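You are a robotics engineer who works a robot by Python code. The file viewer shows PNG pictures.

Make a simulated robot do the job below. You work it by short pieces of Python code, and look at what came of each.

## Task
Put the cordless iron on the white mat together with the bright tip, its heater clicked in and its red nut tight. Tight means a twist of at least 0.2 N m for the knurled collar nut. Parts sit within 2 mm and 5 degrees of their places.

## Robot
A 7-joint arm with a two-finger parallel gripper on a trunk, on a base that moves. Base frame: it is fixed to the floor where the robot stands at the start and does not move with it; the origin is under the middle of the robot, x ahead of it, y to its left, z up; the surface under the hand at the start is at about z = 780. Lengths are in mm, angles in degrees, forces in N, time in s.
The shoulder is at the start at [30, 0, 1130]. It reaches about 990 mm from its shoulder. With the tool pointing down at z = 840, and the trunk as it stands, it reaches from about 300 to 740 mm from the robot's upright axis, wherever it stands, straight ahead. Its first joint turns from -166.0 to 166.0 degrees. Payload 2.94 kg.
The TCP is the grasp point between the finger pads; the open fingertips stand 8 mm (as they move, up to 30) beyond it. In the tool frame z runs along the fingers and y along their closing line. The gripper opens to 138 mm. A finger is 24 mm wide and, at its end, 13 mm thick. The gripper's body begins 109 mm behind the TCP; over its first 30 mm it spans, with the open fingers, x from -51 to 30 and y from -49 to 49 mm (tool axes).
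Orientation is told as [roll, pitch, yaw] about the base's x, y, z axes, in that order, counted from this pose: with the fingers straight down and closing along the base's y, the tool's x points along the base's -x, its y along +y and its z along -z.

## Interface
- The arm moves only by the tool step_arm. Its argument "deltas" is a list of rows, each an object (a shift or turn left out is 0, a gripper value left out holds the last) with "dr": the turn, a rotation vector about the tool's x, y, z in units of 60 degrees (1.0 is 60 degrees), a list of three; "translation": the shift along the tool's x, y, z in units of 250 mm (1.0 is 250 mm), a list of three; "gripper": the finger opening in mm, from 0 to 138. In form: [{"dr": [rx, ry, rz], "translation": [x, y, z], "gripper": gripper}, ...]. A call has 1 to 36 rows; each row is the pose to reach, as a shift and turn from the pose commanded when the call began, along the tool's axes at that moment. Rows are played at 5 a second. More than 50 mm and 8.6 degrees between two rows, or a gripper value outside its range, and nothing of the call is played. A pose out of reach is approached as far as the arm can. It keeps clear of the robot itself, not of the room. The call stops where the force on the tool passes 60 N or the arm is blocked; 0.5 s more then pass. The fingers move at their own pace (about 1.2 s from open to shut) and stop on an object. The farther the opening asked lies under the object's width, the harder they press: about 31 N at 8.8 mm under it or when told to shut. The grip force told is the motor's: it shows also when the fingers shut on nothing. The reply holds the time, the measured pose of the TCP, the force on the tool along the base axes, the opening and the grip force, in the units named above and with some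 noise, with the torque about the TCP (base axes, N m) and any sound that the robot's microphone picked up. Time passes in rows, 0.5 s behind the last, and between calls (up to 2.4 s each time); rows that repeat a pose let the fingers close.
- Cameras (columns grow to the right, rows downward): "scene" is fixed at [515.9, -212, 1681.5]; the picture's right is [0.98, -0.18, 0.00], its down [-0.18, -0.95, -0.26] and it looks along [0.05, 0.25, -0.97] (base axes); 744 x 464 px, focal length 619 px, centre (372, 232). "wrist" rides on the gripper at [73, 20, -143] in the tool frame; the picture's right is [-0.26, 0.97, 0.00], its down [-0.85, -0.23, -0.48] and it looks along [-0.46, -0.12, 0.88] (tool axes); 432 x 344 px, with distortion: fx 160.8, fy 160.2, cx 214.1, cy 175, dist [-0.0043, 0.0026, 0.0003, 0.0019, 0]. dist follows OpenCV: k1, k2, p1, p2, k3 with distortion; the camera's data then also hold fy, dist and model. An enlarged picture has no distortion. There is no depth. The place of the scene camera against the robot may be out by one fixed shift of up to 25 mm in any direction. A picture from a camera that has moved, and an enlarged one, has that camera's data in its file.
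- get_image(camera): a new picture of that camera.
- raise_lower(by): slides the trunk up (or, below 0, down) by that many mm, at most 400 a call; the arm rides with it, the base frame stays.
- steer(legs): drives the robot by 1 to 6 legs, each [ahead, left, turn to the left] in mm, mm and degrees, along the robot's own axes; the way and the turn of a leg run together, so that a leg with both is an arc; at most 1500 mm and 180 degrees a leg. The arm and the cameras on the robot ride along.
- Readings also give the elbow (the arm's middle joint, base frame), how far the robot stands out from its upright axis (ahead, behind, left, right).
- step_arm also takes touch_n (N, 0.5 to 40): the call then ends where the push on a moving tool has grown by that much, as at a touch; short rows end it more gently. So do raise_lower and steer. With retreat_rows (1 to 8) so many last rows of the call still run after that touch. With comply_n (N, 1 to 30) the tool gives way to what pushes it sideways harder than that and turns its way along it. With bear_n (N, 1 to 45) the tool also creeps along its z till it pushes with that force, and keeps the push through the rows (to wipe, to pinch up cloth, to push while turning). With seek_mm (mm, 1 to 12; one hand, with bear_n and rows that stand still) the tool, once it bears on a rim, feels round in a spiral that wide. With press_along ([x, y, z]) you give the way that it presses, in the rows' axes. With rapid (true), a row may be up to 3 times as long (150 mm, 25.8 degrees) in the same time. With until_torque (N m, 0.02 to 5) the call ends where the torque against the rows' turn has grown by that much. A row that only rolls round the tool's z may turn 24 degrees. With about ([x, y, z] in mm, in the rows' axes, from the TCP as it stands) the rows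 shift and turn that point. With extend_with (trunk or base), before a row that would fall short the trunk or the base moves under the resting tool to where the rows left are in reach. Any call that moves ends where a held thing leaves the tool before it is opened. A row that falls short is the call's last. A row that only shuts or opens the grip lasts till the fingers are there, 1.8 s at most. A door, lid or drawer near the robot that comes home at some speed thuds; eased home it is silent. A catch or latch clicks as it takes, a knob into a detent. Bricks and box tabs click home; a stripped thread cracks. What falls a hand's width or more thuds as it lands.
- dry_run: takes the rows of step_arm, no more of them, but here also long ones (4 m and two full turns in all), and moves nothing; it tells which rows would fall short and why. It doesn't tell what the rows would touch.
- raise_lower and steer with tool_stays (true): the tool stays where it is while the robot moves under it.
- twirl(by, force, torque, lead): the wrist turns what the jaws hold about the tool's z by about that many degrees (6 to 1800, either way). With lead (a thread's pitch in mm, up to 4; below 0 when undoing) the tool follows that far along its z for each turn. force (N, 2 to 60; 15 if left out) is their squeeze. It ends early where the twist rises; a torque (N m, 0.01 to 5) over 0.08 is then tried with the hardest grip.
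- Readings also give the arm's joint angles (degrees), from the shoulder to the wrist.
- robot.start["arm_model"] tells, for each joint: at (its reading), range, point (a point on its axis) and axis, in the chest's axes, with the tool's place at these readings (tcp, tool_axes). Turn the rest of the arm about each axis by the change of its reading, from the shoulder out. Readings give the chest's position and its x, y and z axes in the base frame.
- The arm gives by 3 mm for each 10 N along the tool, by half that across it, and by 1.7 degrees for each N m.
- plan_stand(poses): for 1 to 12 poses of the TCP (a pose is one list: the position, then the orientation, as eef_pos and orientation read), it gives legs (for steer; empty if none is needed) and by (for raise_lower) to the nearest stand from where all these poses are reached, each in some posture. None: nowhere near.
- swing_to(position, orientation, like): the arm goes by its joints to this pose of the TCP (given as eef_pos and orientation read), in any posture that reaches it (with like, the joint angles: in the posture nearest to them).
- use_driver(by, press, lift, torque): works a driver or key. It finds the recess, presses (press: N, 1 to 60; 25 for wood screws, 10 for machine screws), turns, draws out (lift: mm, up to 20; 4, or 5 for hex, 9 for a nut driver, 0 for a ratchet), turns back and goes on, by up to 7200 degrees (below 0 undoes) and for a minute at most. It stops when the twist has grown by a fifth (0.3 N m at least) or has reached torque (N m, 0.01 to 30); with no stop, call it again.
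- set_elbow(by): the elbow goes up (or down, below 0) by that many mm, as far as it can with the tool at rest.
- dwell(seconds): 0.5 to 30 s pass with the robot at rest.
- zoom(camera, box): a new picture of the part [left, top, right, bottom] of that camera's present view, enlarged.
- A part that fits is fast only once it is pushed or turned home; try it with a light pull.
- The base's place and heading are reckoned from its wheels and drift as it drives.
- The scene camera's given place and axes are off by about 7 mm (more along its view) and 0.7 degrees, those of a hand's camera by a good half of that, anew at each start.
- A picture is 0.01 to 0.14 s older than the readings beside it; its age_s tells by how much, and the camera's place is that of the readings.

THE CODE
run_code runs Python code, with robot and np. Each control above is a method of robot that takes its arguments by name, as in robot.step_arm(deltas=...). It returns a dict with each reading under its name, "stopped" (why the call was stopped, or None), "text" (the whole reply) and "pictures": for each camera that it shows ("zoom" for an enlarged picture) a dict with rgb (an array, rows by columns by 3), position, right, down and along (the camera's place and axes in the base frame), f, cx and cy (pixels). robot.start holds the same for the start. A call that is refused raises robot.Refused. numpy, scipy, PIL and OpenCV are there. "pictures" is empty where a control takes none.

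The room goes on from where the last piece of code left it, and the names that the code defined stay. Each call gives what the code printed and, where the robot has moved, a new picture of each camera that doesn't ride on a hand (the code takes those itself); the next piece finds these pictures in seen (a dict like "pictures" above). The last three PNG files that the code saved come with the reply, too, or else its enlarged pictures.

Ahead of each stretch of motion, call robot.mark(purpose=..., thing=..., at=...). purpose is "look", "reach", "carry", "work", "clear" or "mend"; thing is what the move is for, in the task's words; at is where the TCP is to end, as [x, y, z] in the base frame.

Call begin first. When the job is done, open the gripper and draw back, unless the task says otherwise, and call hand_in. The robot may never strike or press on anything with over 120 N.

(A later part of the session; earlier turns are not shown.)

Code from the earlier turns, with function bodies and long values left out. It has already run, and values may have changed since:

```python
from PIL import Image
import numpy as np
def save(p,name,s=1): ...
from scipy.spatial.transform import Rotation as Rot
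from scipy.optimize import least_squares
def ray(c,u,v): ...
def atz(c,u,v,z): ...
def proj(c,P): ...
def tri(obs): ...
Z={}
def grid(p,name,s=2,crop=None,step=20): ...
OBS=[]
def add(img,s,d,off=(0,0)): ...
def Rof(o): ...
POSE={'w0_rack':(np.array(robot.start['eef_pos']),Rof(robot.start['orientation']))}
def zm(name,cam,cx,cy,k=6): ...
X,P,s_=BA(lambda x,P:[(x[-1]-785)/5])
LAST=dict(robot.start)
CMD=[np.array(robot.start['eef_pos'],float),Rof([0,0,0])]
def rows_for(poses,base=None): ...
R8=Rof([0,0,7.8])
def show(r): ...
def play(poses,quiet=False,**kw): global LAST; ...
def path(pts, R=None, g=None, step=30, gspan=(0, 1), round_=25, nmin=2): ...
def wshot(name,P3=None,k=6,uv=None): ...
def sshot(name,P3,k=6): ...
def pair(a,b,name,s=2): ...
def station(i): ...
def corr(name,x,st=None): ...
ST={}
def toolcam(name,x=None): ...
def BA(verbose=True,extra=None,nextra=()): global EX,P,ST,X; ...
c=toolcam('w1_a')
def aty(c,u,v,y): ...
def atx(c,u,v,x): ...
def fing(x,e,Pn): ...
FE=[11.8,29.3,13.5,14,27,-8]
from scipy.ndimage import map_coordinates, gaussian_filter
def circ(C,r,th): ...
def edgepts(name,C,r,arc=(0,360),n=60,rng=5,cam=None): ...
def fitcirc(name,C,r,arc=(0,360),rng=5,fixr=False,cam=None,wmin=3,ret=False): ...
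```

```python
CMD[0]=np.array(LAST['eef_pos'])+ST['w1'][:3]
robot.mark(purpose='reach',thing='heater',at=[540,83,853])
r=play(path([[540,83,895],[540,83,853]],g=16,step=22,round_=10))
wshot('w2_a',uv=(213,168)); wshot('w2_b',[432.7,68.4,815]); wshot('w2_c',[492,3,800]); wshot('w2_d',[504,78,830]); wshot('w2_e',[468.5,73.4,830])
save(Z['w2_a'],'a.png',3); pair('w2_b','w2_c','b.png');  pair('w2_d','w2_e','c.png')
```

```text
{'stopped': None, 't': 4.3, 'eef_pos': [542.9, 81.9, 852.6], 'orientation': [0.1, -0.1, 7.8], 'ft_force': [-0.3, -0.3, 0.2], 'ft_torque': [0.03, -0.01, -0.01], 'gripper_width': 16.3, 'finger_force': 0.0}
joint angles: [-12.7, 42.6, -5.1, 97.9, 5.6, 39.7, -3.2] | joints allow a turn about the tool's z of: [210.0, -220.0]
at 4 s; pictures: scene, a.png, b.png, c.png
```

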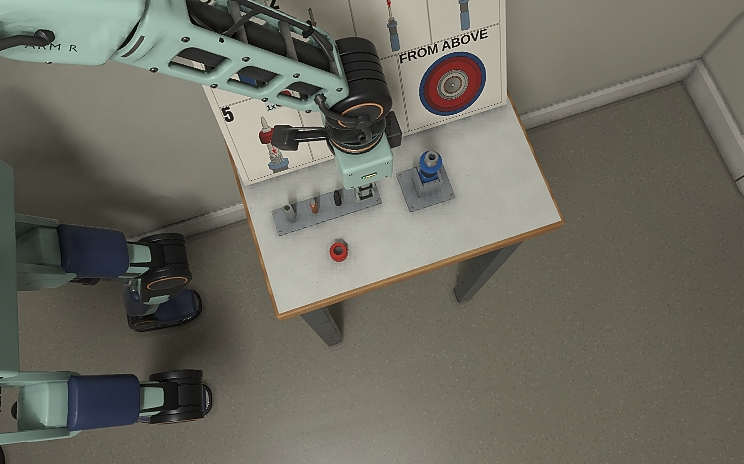

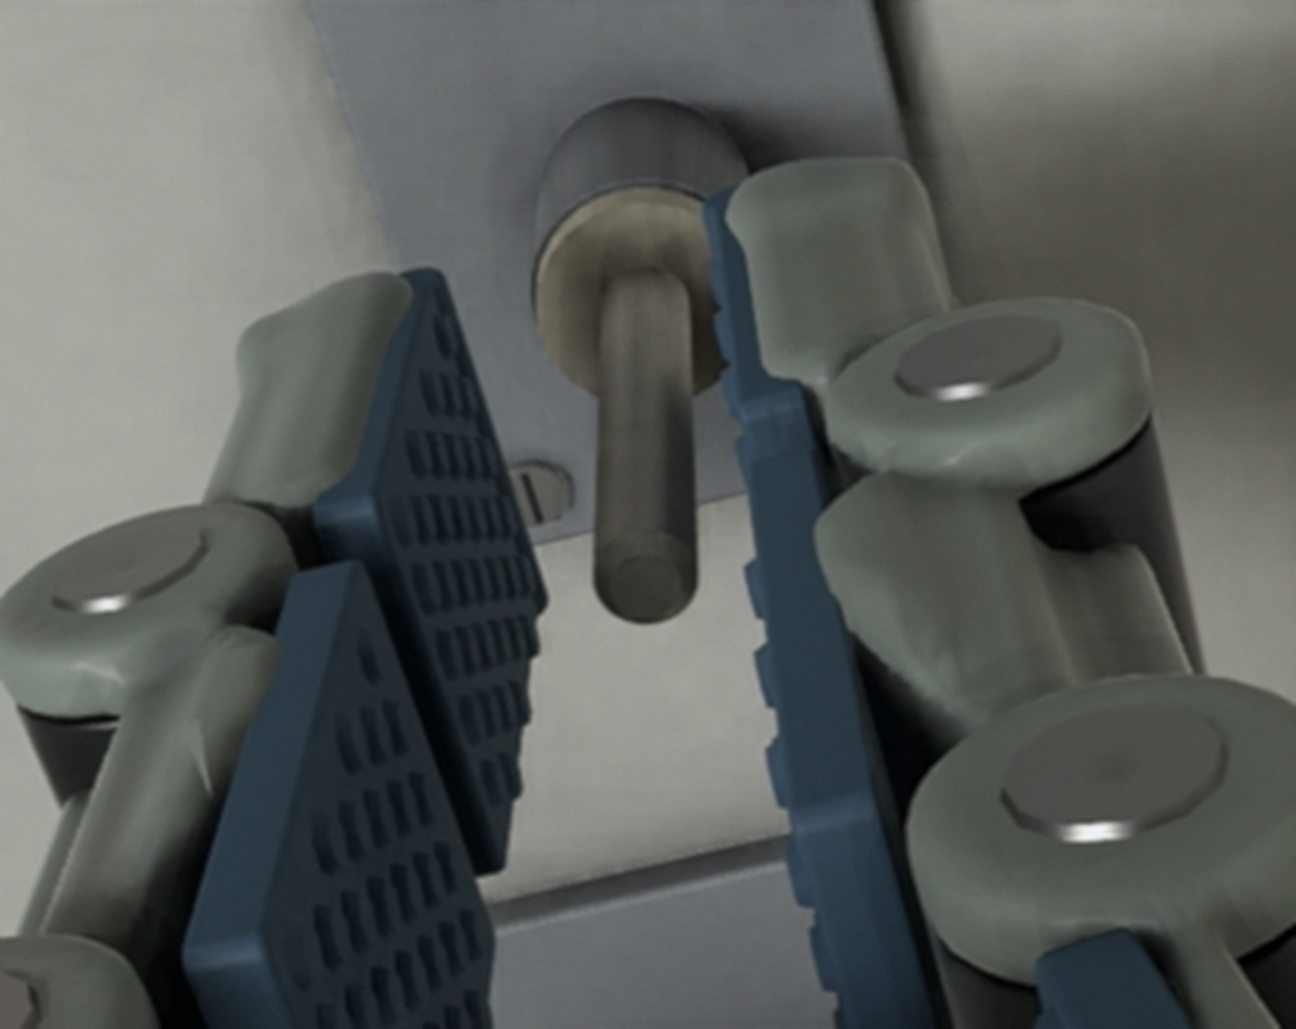

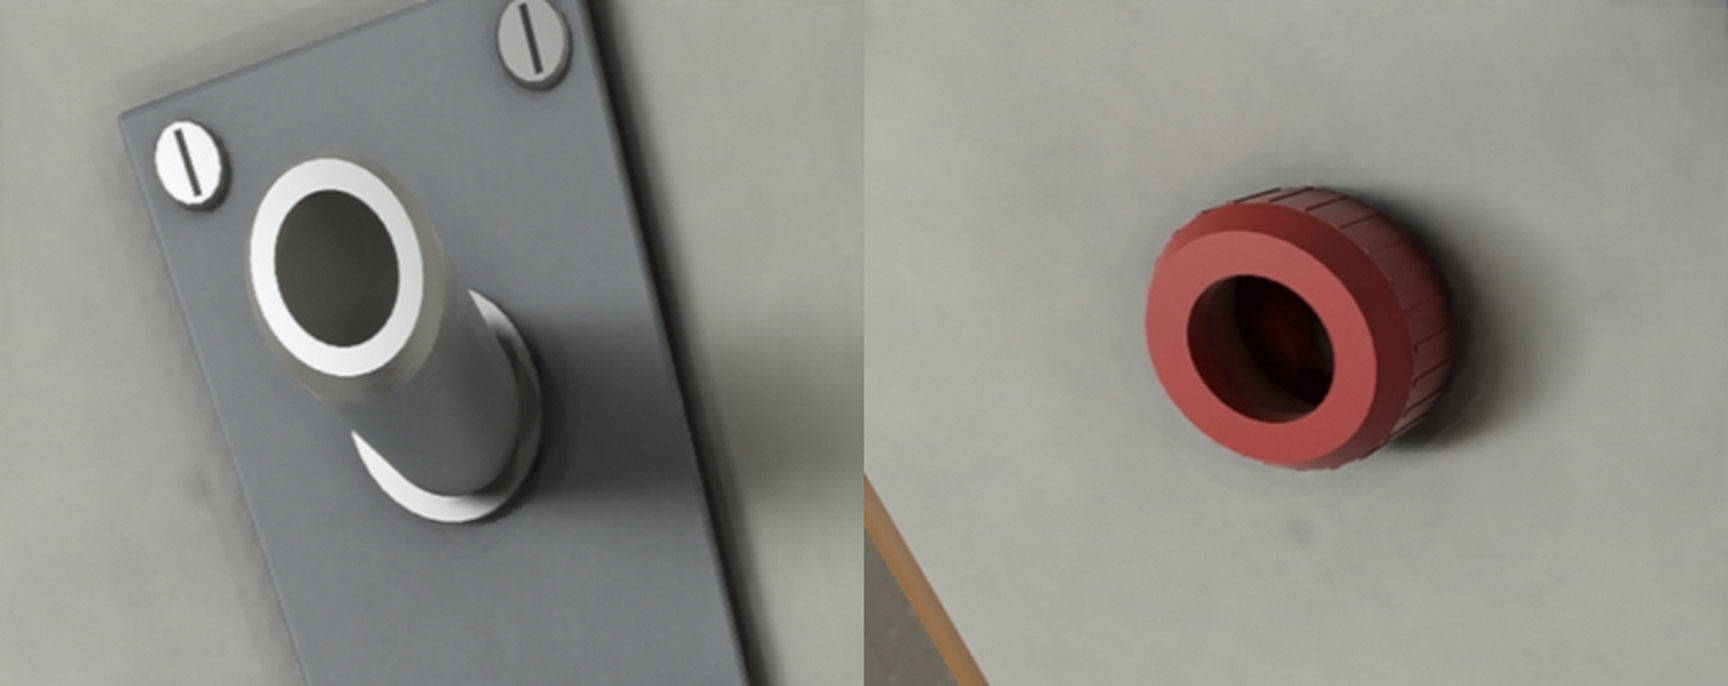

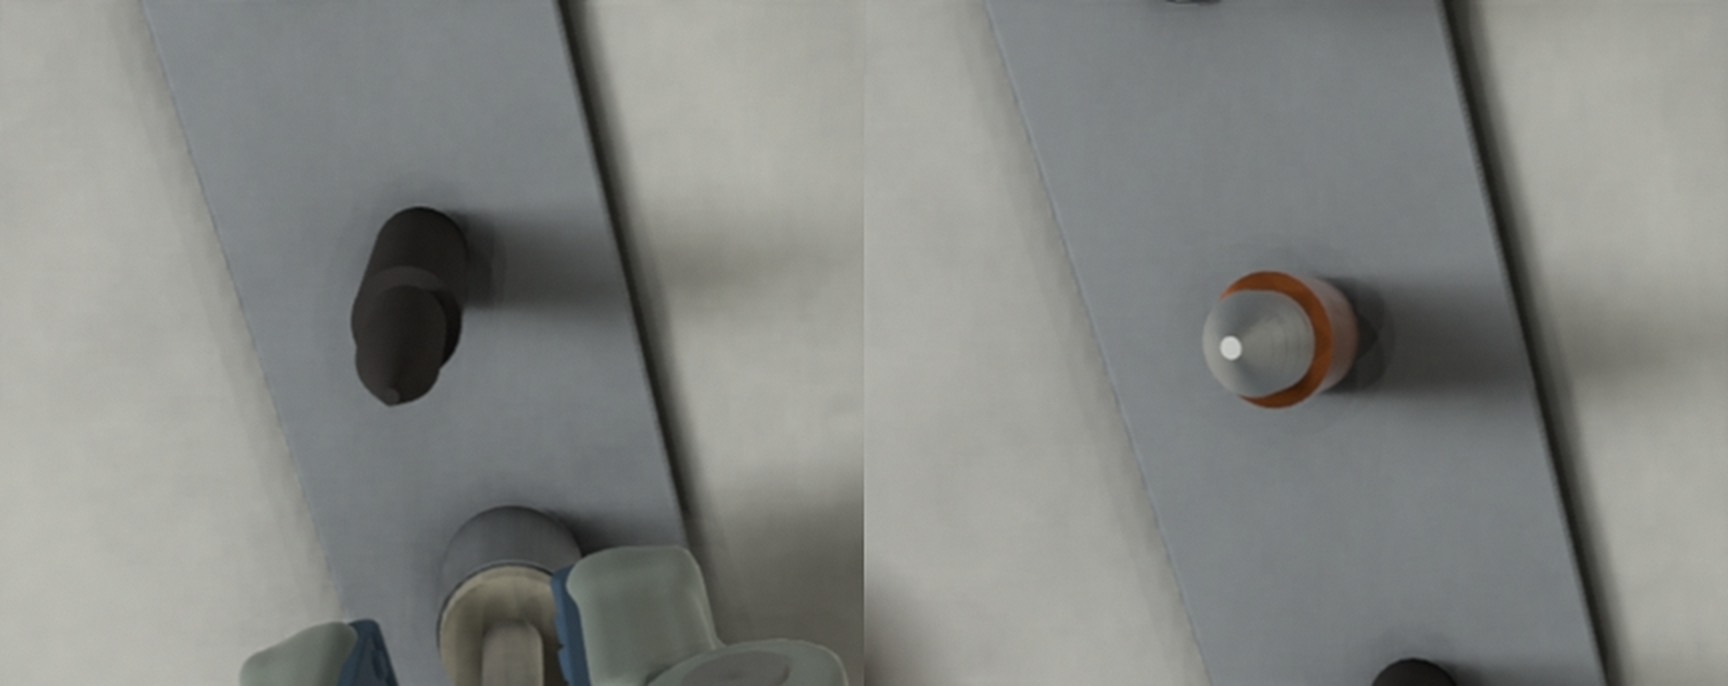

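```python
add('w2_a',3,dict(heater=(646,579),rFR=(533,496)))
add('w2_b',2,dict(rFL=(188,162),rBL=(531.5,38),sleeve=(336.5,268)))
add('w2_c',2,dict(nut=(1260.5-864,349)))
add('w2_d',2,dict(dark=(392,397))); add('w2_e',2,dict(tip=(1231-864,348)))
import inspect
SIG=[1.5,.15]
def BA(verbose=True,extra=None,nextra=()):
    global X,P,ST,EX
    names=sorted({o[1] for o in OBS}); idx={n:i for i,n in enumerate(names)}
    sts=sorted({station(o[0]) for o in OBS if o[0][0]=='w'})
    P0=[P[n] if n in P else tri([(corr(i,X),u,v) for i,k,u,v in OBS if k==n])[0] for n in names]
    x0=np.concatenate([X[:12],np.ravel(P0),np.zeros(6*len(sts)),list(nextra),[788]]); a=12+3*len(names); b=a+6*len(sts)
    imgs=sorted({o[0] for o in OBS}); G={i:([idx[o[1]] for o in OBS if o[0]==i],np.array([o[2:] for o in OBS if o[0]==i])) for i in imgs}
    def res(x):
        Pp=x[12:a].reshape(-1,3); st={s:x[a+6*j:a+6*j+6] for j,s in enumerate(sts)}; r=[]
        for i in imgs: r+=list(((proj(corr(i,x,st),Pp[G[i][0]])-G[i][1])/0.6).ravel())
        r+=list(x[0:3]/14)+list(x[3:6]/.5)+list(x[6:9]/2.5)+list(x[9:12]/.3)
        for s in sts: r+=list(st[s][:3]/SIG[0])+list(st[s][3:]/SIG[1])
        for n in names:
            if n[0] in 'rh' and n[1] in 'BF': r.append((Pp[idx[n],2]-x[-1])/.1)
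        r.append((x[-1]-785)/8)
        if extra: r+=list(extra(x,x[b:-1],{n:Pp[idx[n]] for n in names},st))
        return np.array(r)
    s=least_squares(res,x0); x=s.x; P={n:x[12:a].reshape(-1,3)[idx[n]] for n in names}; X=x[:12].copy(); ST={q:x[a+6*j:a+6*j+6] for j,q in enumerate(sts)}; EX=x[b:-1]
    sd=np.sqrt(np.diag(np.linalg.inv(s.jac.T@s.jac)))
    if verbose:
        print('cam',x[:12].round(2),'sd',sd[:12].round(2),'zs',x[-1].round(1),'rms',np.sqrt(np.mean(s.fun[:2*len(OBS)]**2)).round(2))
        for q in sts: print(q,ST[q].round(2),'tcp',truepose(q)[0].round(2),rpy(truepose(q)[1]).round(2))
        print('extra',EX.round(2),sd[b:-1].round(2))
        for n in names:
            if n[0]!='b': print(n,P[n].round(2),sd[12+3*idx[n]:15+3*idx[n]].round(1))
    return s
def rpy(R): return Rot.from_matrix(R@np.diag([-1,1,-1])).as_euler('xyz',degrees=True)
def truepose(q,st=None):
    nm=[k for k in POSE if station(k)==q][0]; pt,Rt=POSE[nm]; e=(st or ST)[q]
    return pt+e[:3],Rot.from_rotvec(np.radians(e[3:])).as_matrix()@Rt
def ex1(x,e,Pn,st):
    r=fing(x,e,Pn)
    r+=list((truepose('w1',st)[0]-truepose('w0',st)[0]-(np.array([543,80,915])-robot.start['eef_pos']))/1.0)
    r+=list((truepose('w2',st)[0]-truepose('w1',st)[0]-np.array([-1.9,1.0,-63.1]))/.7)
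    r.append((np.linalg.norm((Pn['heater']-Pn['sleeve'])[:2])-108)/.5)
    return r
s_=BA(extra=ex1,nextra=FE)
pt,Rt=truepose('w2')
for k in('heater','hfl'): print(k,Rt.T@(P[k]-pt))
print(LAST['robot x, y, heading'],LAST['chest position'])
for n in('w0_rack','w1_a','w2_a'): print(toolcam(n)['position'],toolcam(n)['along'])
```

```text
cam [ -7.97   2.33 -18.25   0.29   0.46  -0.25  -0.88   2.8    1.12  -0.07   0.23   0.08] sd [3.16 2.85 2.89 0.19 0.18 0.17 0.9  0.6  1.94 0.16 0.13 0.13] zs 788.6 rms 0.6
w0 [-0.46  0.33  0.62 -0.04  0.12 -0.  ] tcp [ 414.64  119.63 1137.02] [-0.14  0.12 -0.  ]
w1 [ 0.07 -0.12  0.39  0.02  0.05 -0.08] tcp [541.77  81.78 916.49] [-0.07  0.24  7.82]
w2 [ 0.48 -0.24 -0.93 -0.   -0.11  0.06] tcp [543.38  81.66 851.67] [ 0.08 -0.21  7.86]
extra [12.08 29.13 13.47 13.14 27.7  -5.88] [0.19 0.97 0.19 0.49 0.41 1.41]
dark [504.08  78.13 844.97] [1.2 0.9 2.2]
hBL [602.62 103.16 788.63] [1.4 1.  2.3]
hBR [664.   111.56 788.65] [1.6 1.1 2.3]
hFL [609.9   49.55 788.64] [1.4 1.  2.3]
hFR [671.38  57.6  788.67] [1.5 1.1 2.3]
handle [637.07  81.08 898.02] [1.4 1.  2.2]
heater [539.7   82.89 851.02] [1.3 0.9 2.2]
hfl [539.68  82.7  808.18] [1.3 1.  2.3]
nut [491.68   3.18 800.67] [1.3 1.  2.3]
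rBL [409.68  80.25 788.65] [1.3 1.  2.3]
rBR [558.49 100.24 788.63] [1.3 1.  2.3]
rFL [413.68  50.43 788.67] [1.3 1.  2.3]
rFR [562.61  70.54 788.64] [1.3 1.  2.3]
sleeve [432.43  68.32 835.65] [1.2 1.  2.2]
tip [468.24  73.23 845.33] [1.2 0.9 2.2]
heater [3.48583873 1.72065402 0.63421397]
hfl [ 3.6823412   1.4743289  43.47691952]
[2.8, -1.2, 0.2] [-0.4, 0.6, 1128.9]
[  70.71642426   24.35015964 -141.21609082] [-0.45687328 -0.12216154  0.88112801]
[  70.26170144   22.34903134 -140.86511912] [-0.45442358 -0.12480804  0.8820323 ]
[  73.19333888   21.91151211 -142.67462763] [-0.45415398 -0.12280469  0.88248907]
at 4 s; pictures: none, as the robot has not moved
```

```python
def camM(c):
    M=np.array([c['right'],c['down'],c['along']]).T; U,_,V=np.linalg.svd(M); return U@V
MOUNT=Rof([0,0,0]).T@camM(Z['w0_rack']); CAMT=np.array([73,20,-143.])
def campose(c):
    Rt=camM(c)@MOUNT.T; return np.array(c['position'])-Rt@CAMT,Rt
for n in POSE: POSE[n]=campose(Z[n])
for n in('w0_rack','w1_a','w2_a'): print(POSE[n][0].round(2),rpy(POSE[n][1]).round(2))
def wshot(name,P3=None,k=6,uv=None):
    if uv is None:
        c=robot.get_image(camera='wrist')['pictures']['wrist']; uv=proj(c,P3)[0]
    p=zm(name,'wrist',uv[0],uv[1],k); POSE[name]=campose(p); return p
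def ex1(x,e,Pn,st):
    r=fing(x,e,Pn)
    r.append((np.linalg.norm((Pn['heater']-Pn['sleeve'])[:2])-108)/.5)
    return r
SIG=[.7,.15]
s_=BA(extra=ex1,nextra=FE)
pt,Rt=truepose('w2')
for k in('heater','hfl'): print(k,Rt.T@(P[k]-pt))
```

```text
[ 416.5  121.1 1135.7] [0. 0. 0.]
[543.23  81.48 914.91] [-0.17  0.36  7.9 ]
[541.49  80.97 853.15] [0.18 0.07 7.76]
cam [ -8.63   3.04 -19.6    0.3    0.35  -0.2   -1.49   2.12   0.97  -0.12   0.17   0.01] sd [3.06 2.73 2.76 0.19 0.18 0.17 0.91 0.59 1.94 0.15 0.13 0.13] zs 789.8 rms 0.58
w0 [-0.22 -0.16  0.01  0.02  0.15  0.01] tcp [ 416.28  120.94 1135.71] [0.02 0.15 0.01]
w1 [-0.2   0.15  0.67  0.   -0.02 -0.07] tcp [543.03  81.62 915.58] [-0.17  0.34  7.84]
w2 [ 0.44  0.01 -0.67 -0.02 -0.1   0.06] tcp [541.93  80.98 852.48] [ 0.15 -0.02  7.82]
extra [12.18 29.12 13.56 13.54 27.83 -6.5 ] [0.19 0.97 0.19 0.51 0.41 1.42]
dark [504.73  78.02 846.01] [1.  0.5 2.1]
hBL [603.11 103.16 789.74] [1.1 0.7 2.2]
hBR [664.31 111.63 789.75] [1.3 0.8 2.2]
hFL [610.42  49.7  789.74] [1.1 0.7 2.2]
hFR [671.8   57.81 789.79] [1.3 0.7 2.2]
handle [637.26  81.11 899.07] [1.1 0.6 2.1]
heater [540.25  82.81 852.  ] [1.  0.5 2.1]
hfl [540.31  82.66 809.24] [1.  0.6 2.2]
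nut [492.53   3.31 801.7 ] [1.  0.6 2.2]
rBL [410.72  80.04 789.76] [1.  0.7 2.2]
rBR [559.09 100.19 789.73] [1.1 0.6 2.2]
rFL [414.74  50.33 789.77] [1.  0.7 2.2]
rFR [563.22  70.56 789.75] [1.1 0.6 2.2]
sleeve [433.35  68.16 836.6 ] [1.  0.6 2.1]
tip [469.02  73.1  846.35] [1.  0.5 2.1]
heater [1.41722669 2.04087668 0.47619015]
hfl [ 1.38702525  1.76915912 43.2350556 ]
at 4 s; pictures: none, as the robot has not moved
```

```python
CMD[0]=truepose('w2')[0].copy()
tgt=CMD[0]+Rt@np.array([1.0,1.8,0])
r=play([(CMD[0]*.4+tgt*.6,R8,13),(tgt,R8,10)])
wshot('w3_a',uv=(213,168)); print(POSE['w3_a'][0]-POSE['w2_a'][0],rpy(POSE['w3_a'][1]))
save(Z['w3_a'],'a.png',3)
LM={'sleeve':4.05,'nut':7.03,'tip':.62,'rFL':2.75,'rBL':2.75}
def localize(q,keys,verbose=True,commit=True):
    # take enlargements of landmarks, fit circles, solve this station's pose
    obs=[]
    c0=robot.get_image(camera='wrist')['pictures']['wrist']; Z[q+'_full']=c0; POSE[q+'_full']=campose(c0); ST[q]=np.zeros(6)
    for k in keys:
        wshot(q+'_'+k,uv=proj(corr(q+'_full',X),P[k])[0])
    for it,rng in enumerate((9,3)):
        obs=[]
        for k in keys:
            nm=q+'_'+k
            if it==0 and LM[k]<3: continue
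            C,r,e,n=fitcirc(nm,P[k],LM[k],rng=rng,fixr=(it==0)); uv=proj(corr(nm,X),C)[0]
            if it and verbose: print(' ',k,(C-P[k]).round(2),round(r,2),round(e,3),n)
            if e<.05 or it==0: obs.append((nm,k,uv[0],uv[1]))
        def res(e):
            return np.concatenate([((proj(corr(nm,X,{q:e}),P[k])[0]-[u,v])/.5) for nm,k,u,v in obs]+[e[:3]/SIG[0],e[3:]/SIG[1]])
        s=least_squares(res,ST[q]); ST[q]=s.x
    if commit: OBS.extend(obs)
    pt,Rt=truepose(q)
    if verbose: print(q,'corr',ST[q].round(2),'tcp',pt.round(2),rpy(Rt).round(2),'res',np.abs(s.fun[:-6]).max().round(2))
    return pt,Rt
pt,Rt=localize('w3',['sleeve','nut','tip','rFL'])
for k in('heater','hfl'): print(k,Rt.T@(P[k]-pt))
```

```text
{'stopped': None, 't': 4.9, 'eef_pos': [540.9, 84.7, 852.0], 'orientation': [0.1, -0.1, 7.8], 'ft_force': [0.3, -0.5, 0.0], 'ft_torque': [-0.01, -0.04, 0.0], 'gripper_width': 10.2, 'finger_force': 0.1}
joint angles: [-13.0, 42.5, -5.1, 98.1, 5.7, 39.6, -3.0] | joints allow a turn about the tool's z of: [210.0, -220.0]
[-0.30819589  3.47175727 -2.01747223] [ 0.2140258  -0.00100397  7.89146797]
  sleeve [0.09 0.05 0.  ] 4.24 0.073 21
  nut [0.09 0.13 0.  ] 7.01 0.003 60
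  tip [-0.39 -0.07  0.  ] 0.78 0.032 38
  rFL [0.7  0.94 0.  ] 2.63 0.003 60
w3 corr [ 0.85 -0.71 -0.13 -0.61  0.79 -0.34] tcp [542.03  83.73 851.  ] [-0.29  0.87  7.55] res 2.84
heater [ 1.90486758 -0.68201264 -0.97603973]
hfl [ 1.21159992 -0.62868748 41.77804608]
at 5 s; pictures: scene, a.png
```

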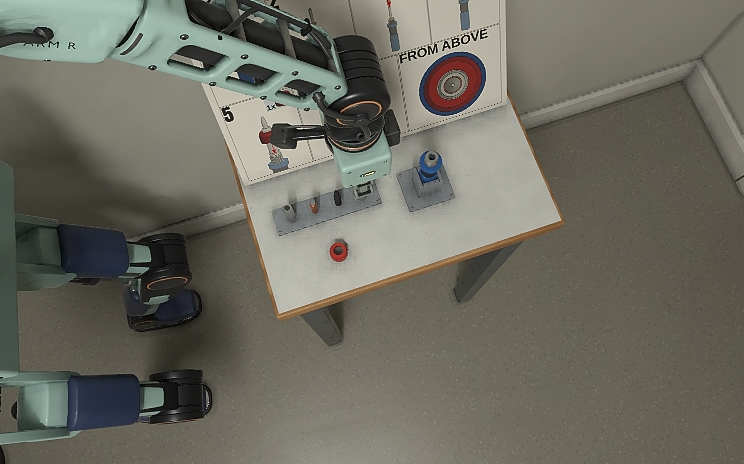

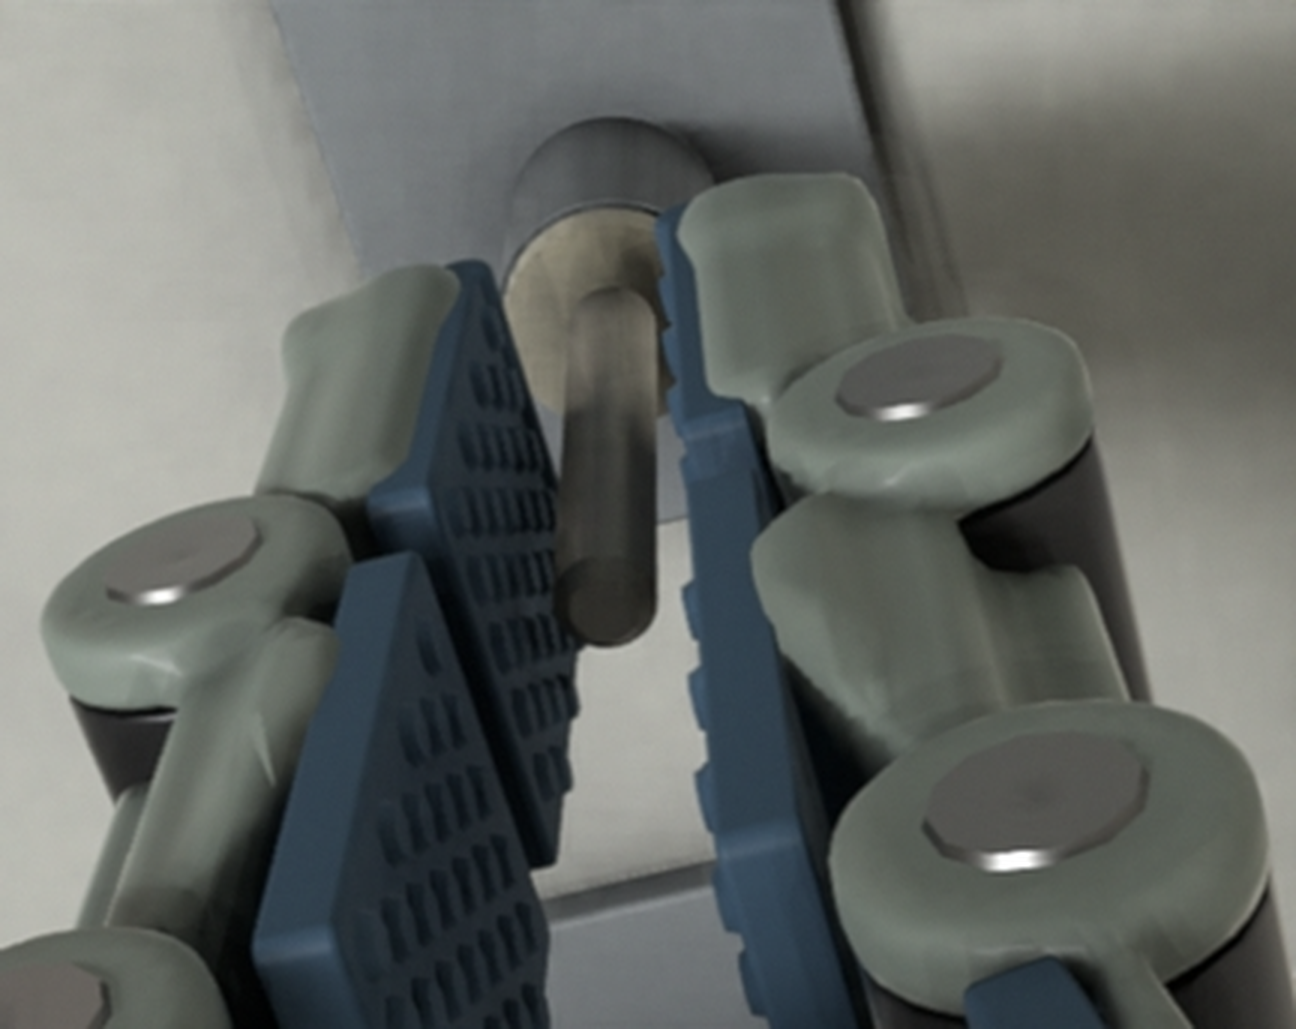

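```python
OBS[:]=[o for o in OBS if station(o[0])!='w3']
SIG=[1.2,.12]
def coarse(name,C,rs,cam=None,R=22,arc=(0,360)):
    c=cam or corr(name,X); im=Z[name]['rgb'].astype(float); g=np.stack([gaussian_filter(im[...,k],1.0) for k in range(3)],-1)
    gy,gx=np.gradient(g,axis=(0,1)); th=np.radians(np.linspace(arc[0],arc[1],72,endpoint=False))
    dd=np.arange(-R,R+1); DX,DY=np.meshgrid(dd,dd); S=np.zeros(DX.shape)
    for r in rs:
        uv=proj(c,circ(C,r,th)); t=proj(c,circ(C,r,th+.01))-uv; nn=np.stack([t[:,1],-t[:,0]],1); nn/=np.linalg.norm(nn,axis=1)[:,None]
        for p,q in zip(uv,nn):
            xi=np.clip(np.round(p[0]-.5+DX).astype(int),0,im.shape[1]-1); yi=np.clip(np.round(p[1]-.5+DY).astype(int),0,im.shape[0]-1)
            S+=np.sqrt(np.linalg.norm(gx[yi,xi]*q[0]+gy[yi,xi]*q[1],axis=-1))
    j=np.unravel_index(np.argmax(S),S.shape); uv=proj(c,C)[0]+[DX[j],DY[j]]
    return atz(c,uv[0],uv[1],C[2])
LM={'sleeve':[4.05,5.6],'nut':[7.03,11.2],'tip':[.62],'rFL':[2.65],'rBL':[2.65],'rFR':[2.65],'rBR':[2.65],'hFL':[2.65],'hBL':[2.65],'hFR':[2.65],'hBR':[2.65],'handle':[5.2]}
def localize(q,keys,verbose=True,commit=True):
    OBS[:]=[o for o in OBS if not(station(o[0])==q and o[0].split('_')[1] in LM)]
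    c0=robot.get_image(camera='wrist')['pictures']['wrist']; Z[q+'_full']=c0; POSE[q+'_full']=campose(c0); ST[q]=np.zeros(6)
    for k in keys: wshot(q+'_'+k,uv=proj(corr(q+'_full',X),P[k])[0])
    for it in range(2):
        obs=[]
        for k in keys:
            nm=q+'_'+k
            if it==0 and LM[k][0]<2: continue
            C=coarse(nm,P[k],LM[k],R=26 if it==0 else 6)
            C,r,e,n=fitcirc(nm,C,LM[k][0],rng=2); uv=proj(corr(nm,X),C)[0]
            if it and verbose: print(' ',k,(C-P[k]).round(2),round(r,2),round(e,3),n)
            if e<.04 and n>25 and abs(r-LM[k][0])<.2: obs.append((nm,k,uv[0],uv[1]))
        def res(e):
            return np.concatenate([((proj(corr(nm,X,{q:e}),P[k])[0]-[u,v])/.5) for nm,k,u,v in obs]+[e[:3]/SIG[0],e[3:]/SIG[1]])
        s=least_squares(res,ST[q],loss='soft_l1',f_scale=2); ST[q]=s.x
    if commit: OBS.extend(obs)
    pt,Rt=truepose(q)
    if verbose: print(q,'corr',ST[q].round(2),'tcp',pt.round(2),rpy(Rt).round(2),'res',np.abs(s.fun[:-6]).max().round(2),len(obs))
    return pt,Rt
add('w3_a',3,dict(heater=(606,601)))
pt,Rt=localize('w3',['sleeve','nut','tip','rFL','rBL'])
s_=BA(extra=ex1,nextra=FE)
pt,Rt=truepose('w3')
for k in('heater','hfl'): print(k,Rt.T@(P[k]-pt))
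```

```text
sleeve [0.01 0.   0.  ] 4.04 0.001 60
  nut [0.01 0.02 0.  ] 7.01 0.002 60
  tip [-0.13 -0.08  0.  ] 0.7 0.0 60
  rFL [-0.02  0.01  0.  ] 2.63 0.001 60
  rBL [ 0.   -0.03  0.  ] 2.62 0.001 60
w3 corr [-0.43 -1.03  1.15 -0.04  0.   -0.04] tcp [540.75  83.41 852.28] [0.18 0.01 7.85] res 0.77 5
cam [ -8.24   1.89 -19.09   0.36   0.35  -0.16  -1.41   1.98   0.84  -0.16   0.16  -0.01] sd [3.14 2.95 3.07 0.2  0.19 0.16 0.91 0.63 1.94 0.17 0.13 0.14] zs 789.0 rms 0.57
w0 [-0.43 -0.08  0.01  0.03  0.13  0.03] tcp [ 416.07  121.02 1135.71] [0.03 0.13 0.03]
w1 [ 0.01  0.43  0.33  0.01 -0.02 -0.05] tcp [543.24  81.9  915.24] [-0.17  0.34  7.85]
w2 [ 0.66  0.34 -1.2  -0.02 -0.08  0.07] tcp [542.16  81.31 851.94] [ 0.15 -0.    7.84]
w3 [-0.18 -0.7   0.91 -0.01 -0.01 -0.04] tcp [541.    83.74 852.03] [ 0.21 -0.01  7.85]
extra [12.19 29.13 13.56 13.62 27.82 -6.67] [0.19 0.97 0.19 0.52 0.42 1.45]
dark [504.95  78.3  845.37] [1.1 0.7 2.2]
hBL [603.5  103.62 789.02] [1.3 0.8 2.2]
hBR [664.87 112.12 789.03] [1.5 0.9 2.2]
hFL [610.85  50.06 789.02] [1.3 0.8 2.2]
hFR [672.34  58.23 789.07] [1.4 0.9 2.2]
handle [637.72  81.44 898.56] [1.2 0.7 2.1]
heater [540.52  83.12 851.32] [1.1 0.7 2.1]
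hfl [540.6   83.01 808.56] [1.1 0.7 2.2]
nut [492.82   3.49 800.98] [1.1 0.8 2.2]
rBL [410.77  80.32 789.04] [1.1 0.8 2.2]
rBR [559.41 100.6  789.01] [1.2 0.8 2.2]
rFL [414.82  50.56 789.05] [1.1 0.8 2.2]
rFR [563.55  70.92 789.02] [1.2 0.8 2.2]
sleeve [433.46  68.38 835.88] [1.1 0.7 2.2]
tip [469.19  73.32 845.75] [1.1 0.7 2.2]
heater [ 0.56057756 -0.55112517  0.70982306]
hfl [ 0.50454966 -0.83189213 43.46692698]
at 5 s; pictures: 069_zoom.png, 070_zoom.png, 071_zoom.png
```

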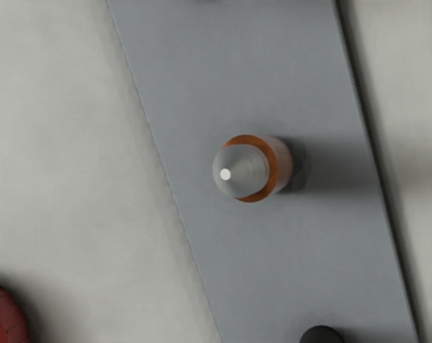

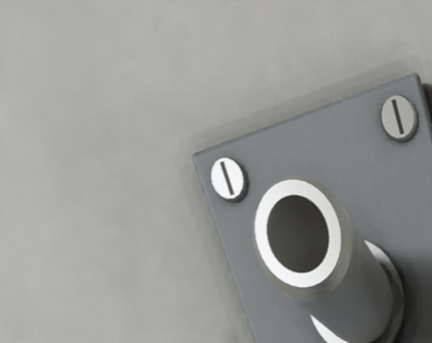

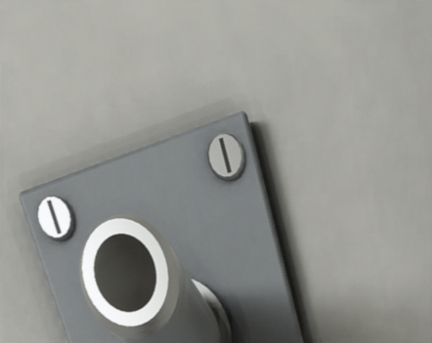

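```python
LM['tip']=[.7]
CMD[0]=truepose('w3')[0].copy()
r=play([(CMD[0]+Rt@np.array([0,-.3,0]),R8,0)])
wshot('w4_a',uv=(213,168)); save(Z['w4_a'],'a.png',3)
pt,Rt=localize('w4',['sleeve','nut','tip','rFL','rBL'])
```

```text
{'stopped': None, 't': 5.7, 'eef_pos': [540.9, 84.4, 851.9], 'orientation': [0.0, -0.1, 7.8], 'ft_force': [0.8, -0.5, -0.8], 'ft_torque': [-0.01, -0.02, 0.01], 'gripper_width': 6.1, 'finger_force': 29.9}
joint angles: [-13.0, 42.6, -5.1, 98.1, 5.6, 39.6, -2.9] | joints allow a turn about the tool's z of: [210.0, -220.0]
  sleeve [-0. -0.  0.] 4.05 0.0 60
  nut [0.01 0.02 0.  ] 7.02 0.002 60
  tip [-0.06 -0.05  0.  ] 0.7 0.0 60
  rFL [-0.01 -0.01  0.  ] 2.63 0.004 60
  rBL [ 0. -0.  0.] 2.63 0.002 60
w4 corr [-0.18 -0.68  0.85 -0.04  0.   -0.03] tcp [541.04  83.42 851.81] [0.12 0.   7.86] res 0.44 5
at 6 s; pictures: scene, a.png
```

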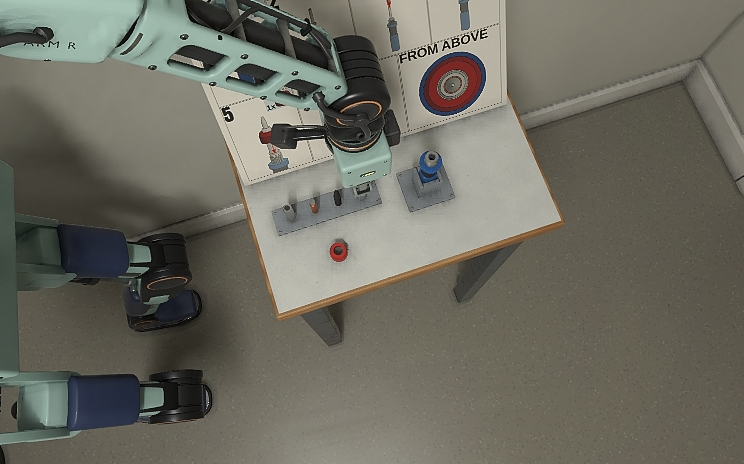

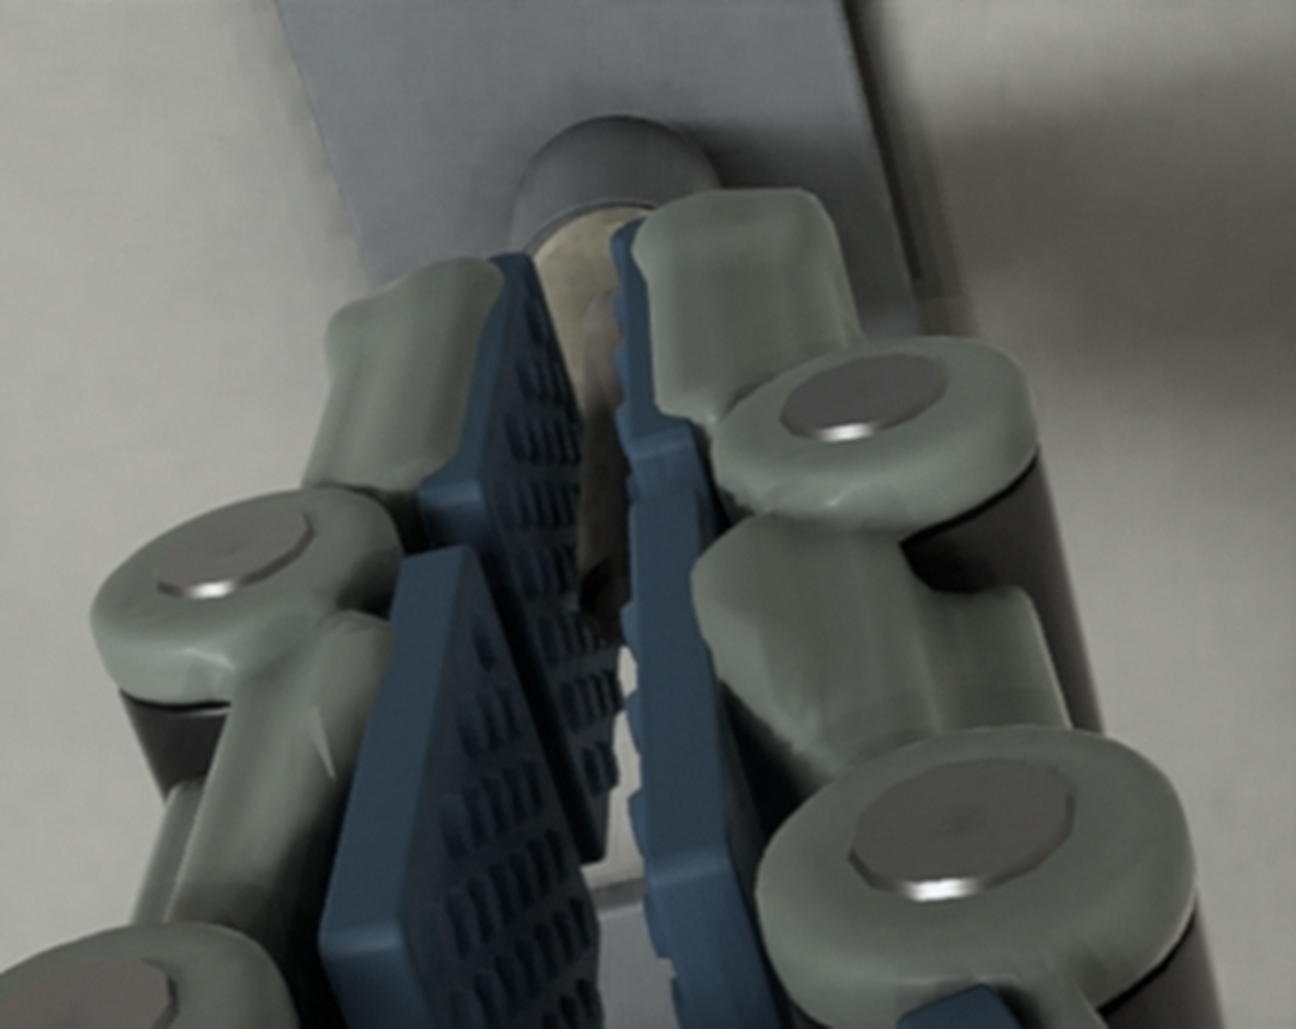

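```python
CMD[0]=truepose('w4')[0].copy(); print(Rt.T@(P['hfl']-pt))
p0=CMD[0].copy(); H=P['handle']
robot.mark(purpose='carry',thing='heater',at=[638,81.5,935])
rows=[(p0+[0,0,d],R8,None) for d in(3,10,20)]
keep=CMD[0].copy(); CMD[0]=rows[-1][0]
rest=path([p0+[0,0,60],[585,82.5,985],[H[0]+.5,H[1],985],[H[0]+.5,H[1],971]],step=32,round_=35)[1:]
CMD[0]=keep
r=play(rows+rest)
wshot('w5_a',uv=(213,160)); save(Z['w5_a'],'a.png',3)
pt,Rt=localize('w5',['sleeve','nut','rFL','rBL','rFR','rBR','hFL','hBL'])
sshot('s5',H+[0,0,15]); save(Z['s5'],'b.png',2)
print(Rt.T@(H-pt))
```

```text
[ 0.48665771 -0.44167116 43.24035759]
{'stopped': None, 't': 8.3, 'eef_pos': [637.7, 81.4, 972.0], 'orientation': [0.1, 0.0, 7.8], 'ft_force': [0.7, 0.0, -0.4], 'ft_torque': [-0.02, 0.0, 0.0], 'gripper_width': 6.1, 'finger_force': 29.5}
joint angles: [-10.7, 45.6, -5.5, 69.2, 4.6, 65.4, -2.9] | joints allow a turn about the tool's z of: [200.0, -190.0]
Traceback (most recent call last):
  File "code21", line 11, in <module>
    pt,Rt=localize('w5',['sleeve','nut','rFL','rBL','rFR','rBR','hFL','hBL'])
          ~~~~~~~~^^^^^^^^^^^^^^^^^^^^^^^^^^^^^^^^^^^^^^^^^^^^^^^^^^^^^^^^^^^
  File "code19", line 26, in localize
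    C,r,e,n=fitcirc(nm,C,LM[k][0],rng=2); uv=proj(corr(nm,X),C)[0]
            ~~~~~~~^^^^^^^^^^^^^^^^^^^^^
  File "code14", line 25, in fitcirc
    Q=np.array([atz(c,u,v,C[2]) for u,v in E])[:,:2]
      ~~~~~~~~~~~~~~~~~~~~~~~~~~~~~~~~~~~~~~~~^^^^^^
IndexError: too many indices for array: array is 1-dimensional, but 2 were indexed
at 8 s; pictures: scene, a.png
```

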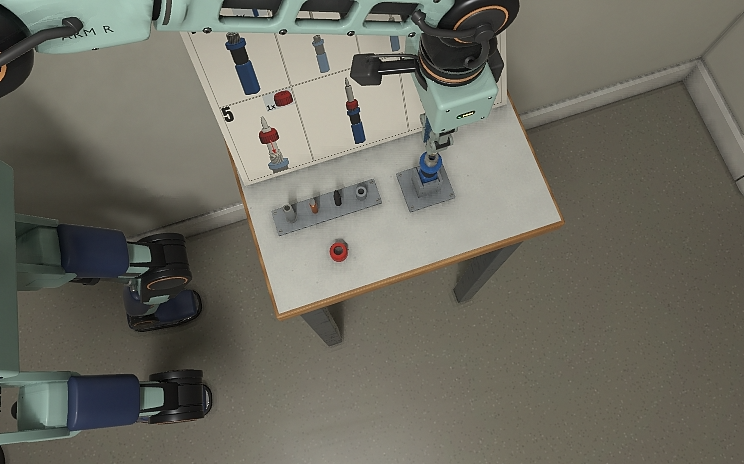

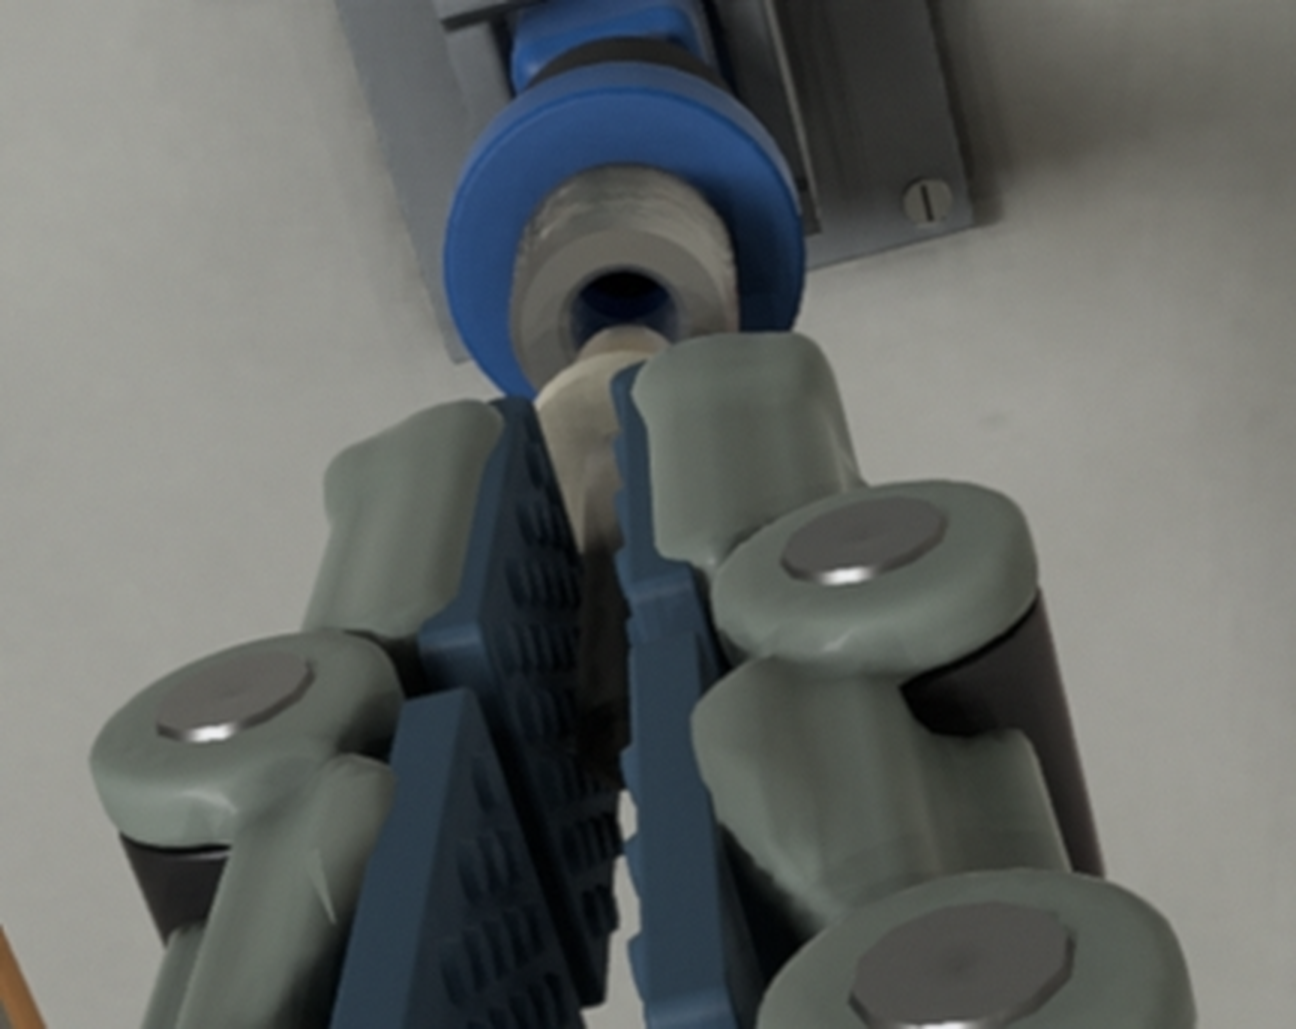

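```python
_fit=fitcirc
def fitcirc(name,C,r,*a,**k):
    try: return _fit(name,C,r,*a,**k)
    except Exception as e: return np.array(C,float),r,9,0
pt,Rt=localize('w5',['sleeve','nut','rFL','rBL','rFR','rBR','hFL','hBL','hBR'])
sshot('s5',H+[0,0,15]); grid(Z['s5'],'b.png',4,crop=(250,110,500,350))
print('handle in tool',Rt.T@(H-pt))
for r0,arc in((5.2,(110,270)),(4.3,(110,270)),(8.3,(110,270))):
    C,r,e,n=fitcirc('w5_a',H,r0,arc,rng=2); print(C.round(2),r,e,n,Rt.T@(C-pt))
grid(Z['w5_a'],'a.png',8,crop=(150,40,270,170),step=10)
```

```text
sleeve [ 30.02 134.84   0.  ] 142.8 0.0 2
  nut [ 0.03 -0.06 -0.  ] 7.0 0.003 60
  rFL [ -41.18 -164.58    0.  ] 173.84 0.0 3
  rBL [-1.04 -1.15  0.  ] 2.65 9 0
  rFR [-0.06 -0.04  0.  ] 2.59 0.003 55
  rBR [0.08 0.09 0.  ] 2.58 0.002 54
  hFL [-0.07  0.05  0.  ] 2.58 0.005 52
  hBL [-1.09  2.05  0.  ] 2.62 0.093 39
  hBR [-0.15  0.07  0.  ] 2.58 0.078 55
w5 corr [-0.89 -0.16  0.07 -0.01  0.01 -0.07] tcp [638.04  81.55 970.21] [0.19 0.07 7.84] res 0.66 4
handle in tool [ 0.24862975 -0.29967403 71.65126483]
[637.89  81.01 898.56] 4.895755691142308 0.036796196530189285 52 [ 0.13931262 -0.74137478 71.6496826 ]
[637.22  81.39 898.56] 4.157818371470563 0.0048234203365433714 60 [ 0.74584485 -0.27892699 71.65195598]
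[637.85  81.3  898.56] 7.987038703810315 0.002370629106319022 56 [ 0.13712503 -0.45516317 71.65061631]
at 8 s; pictures: b.png, a.png
```

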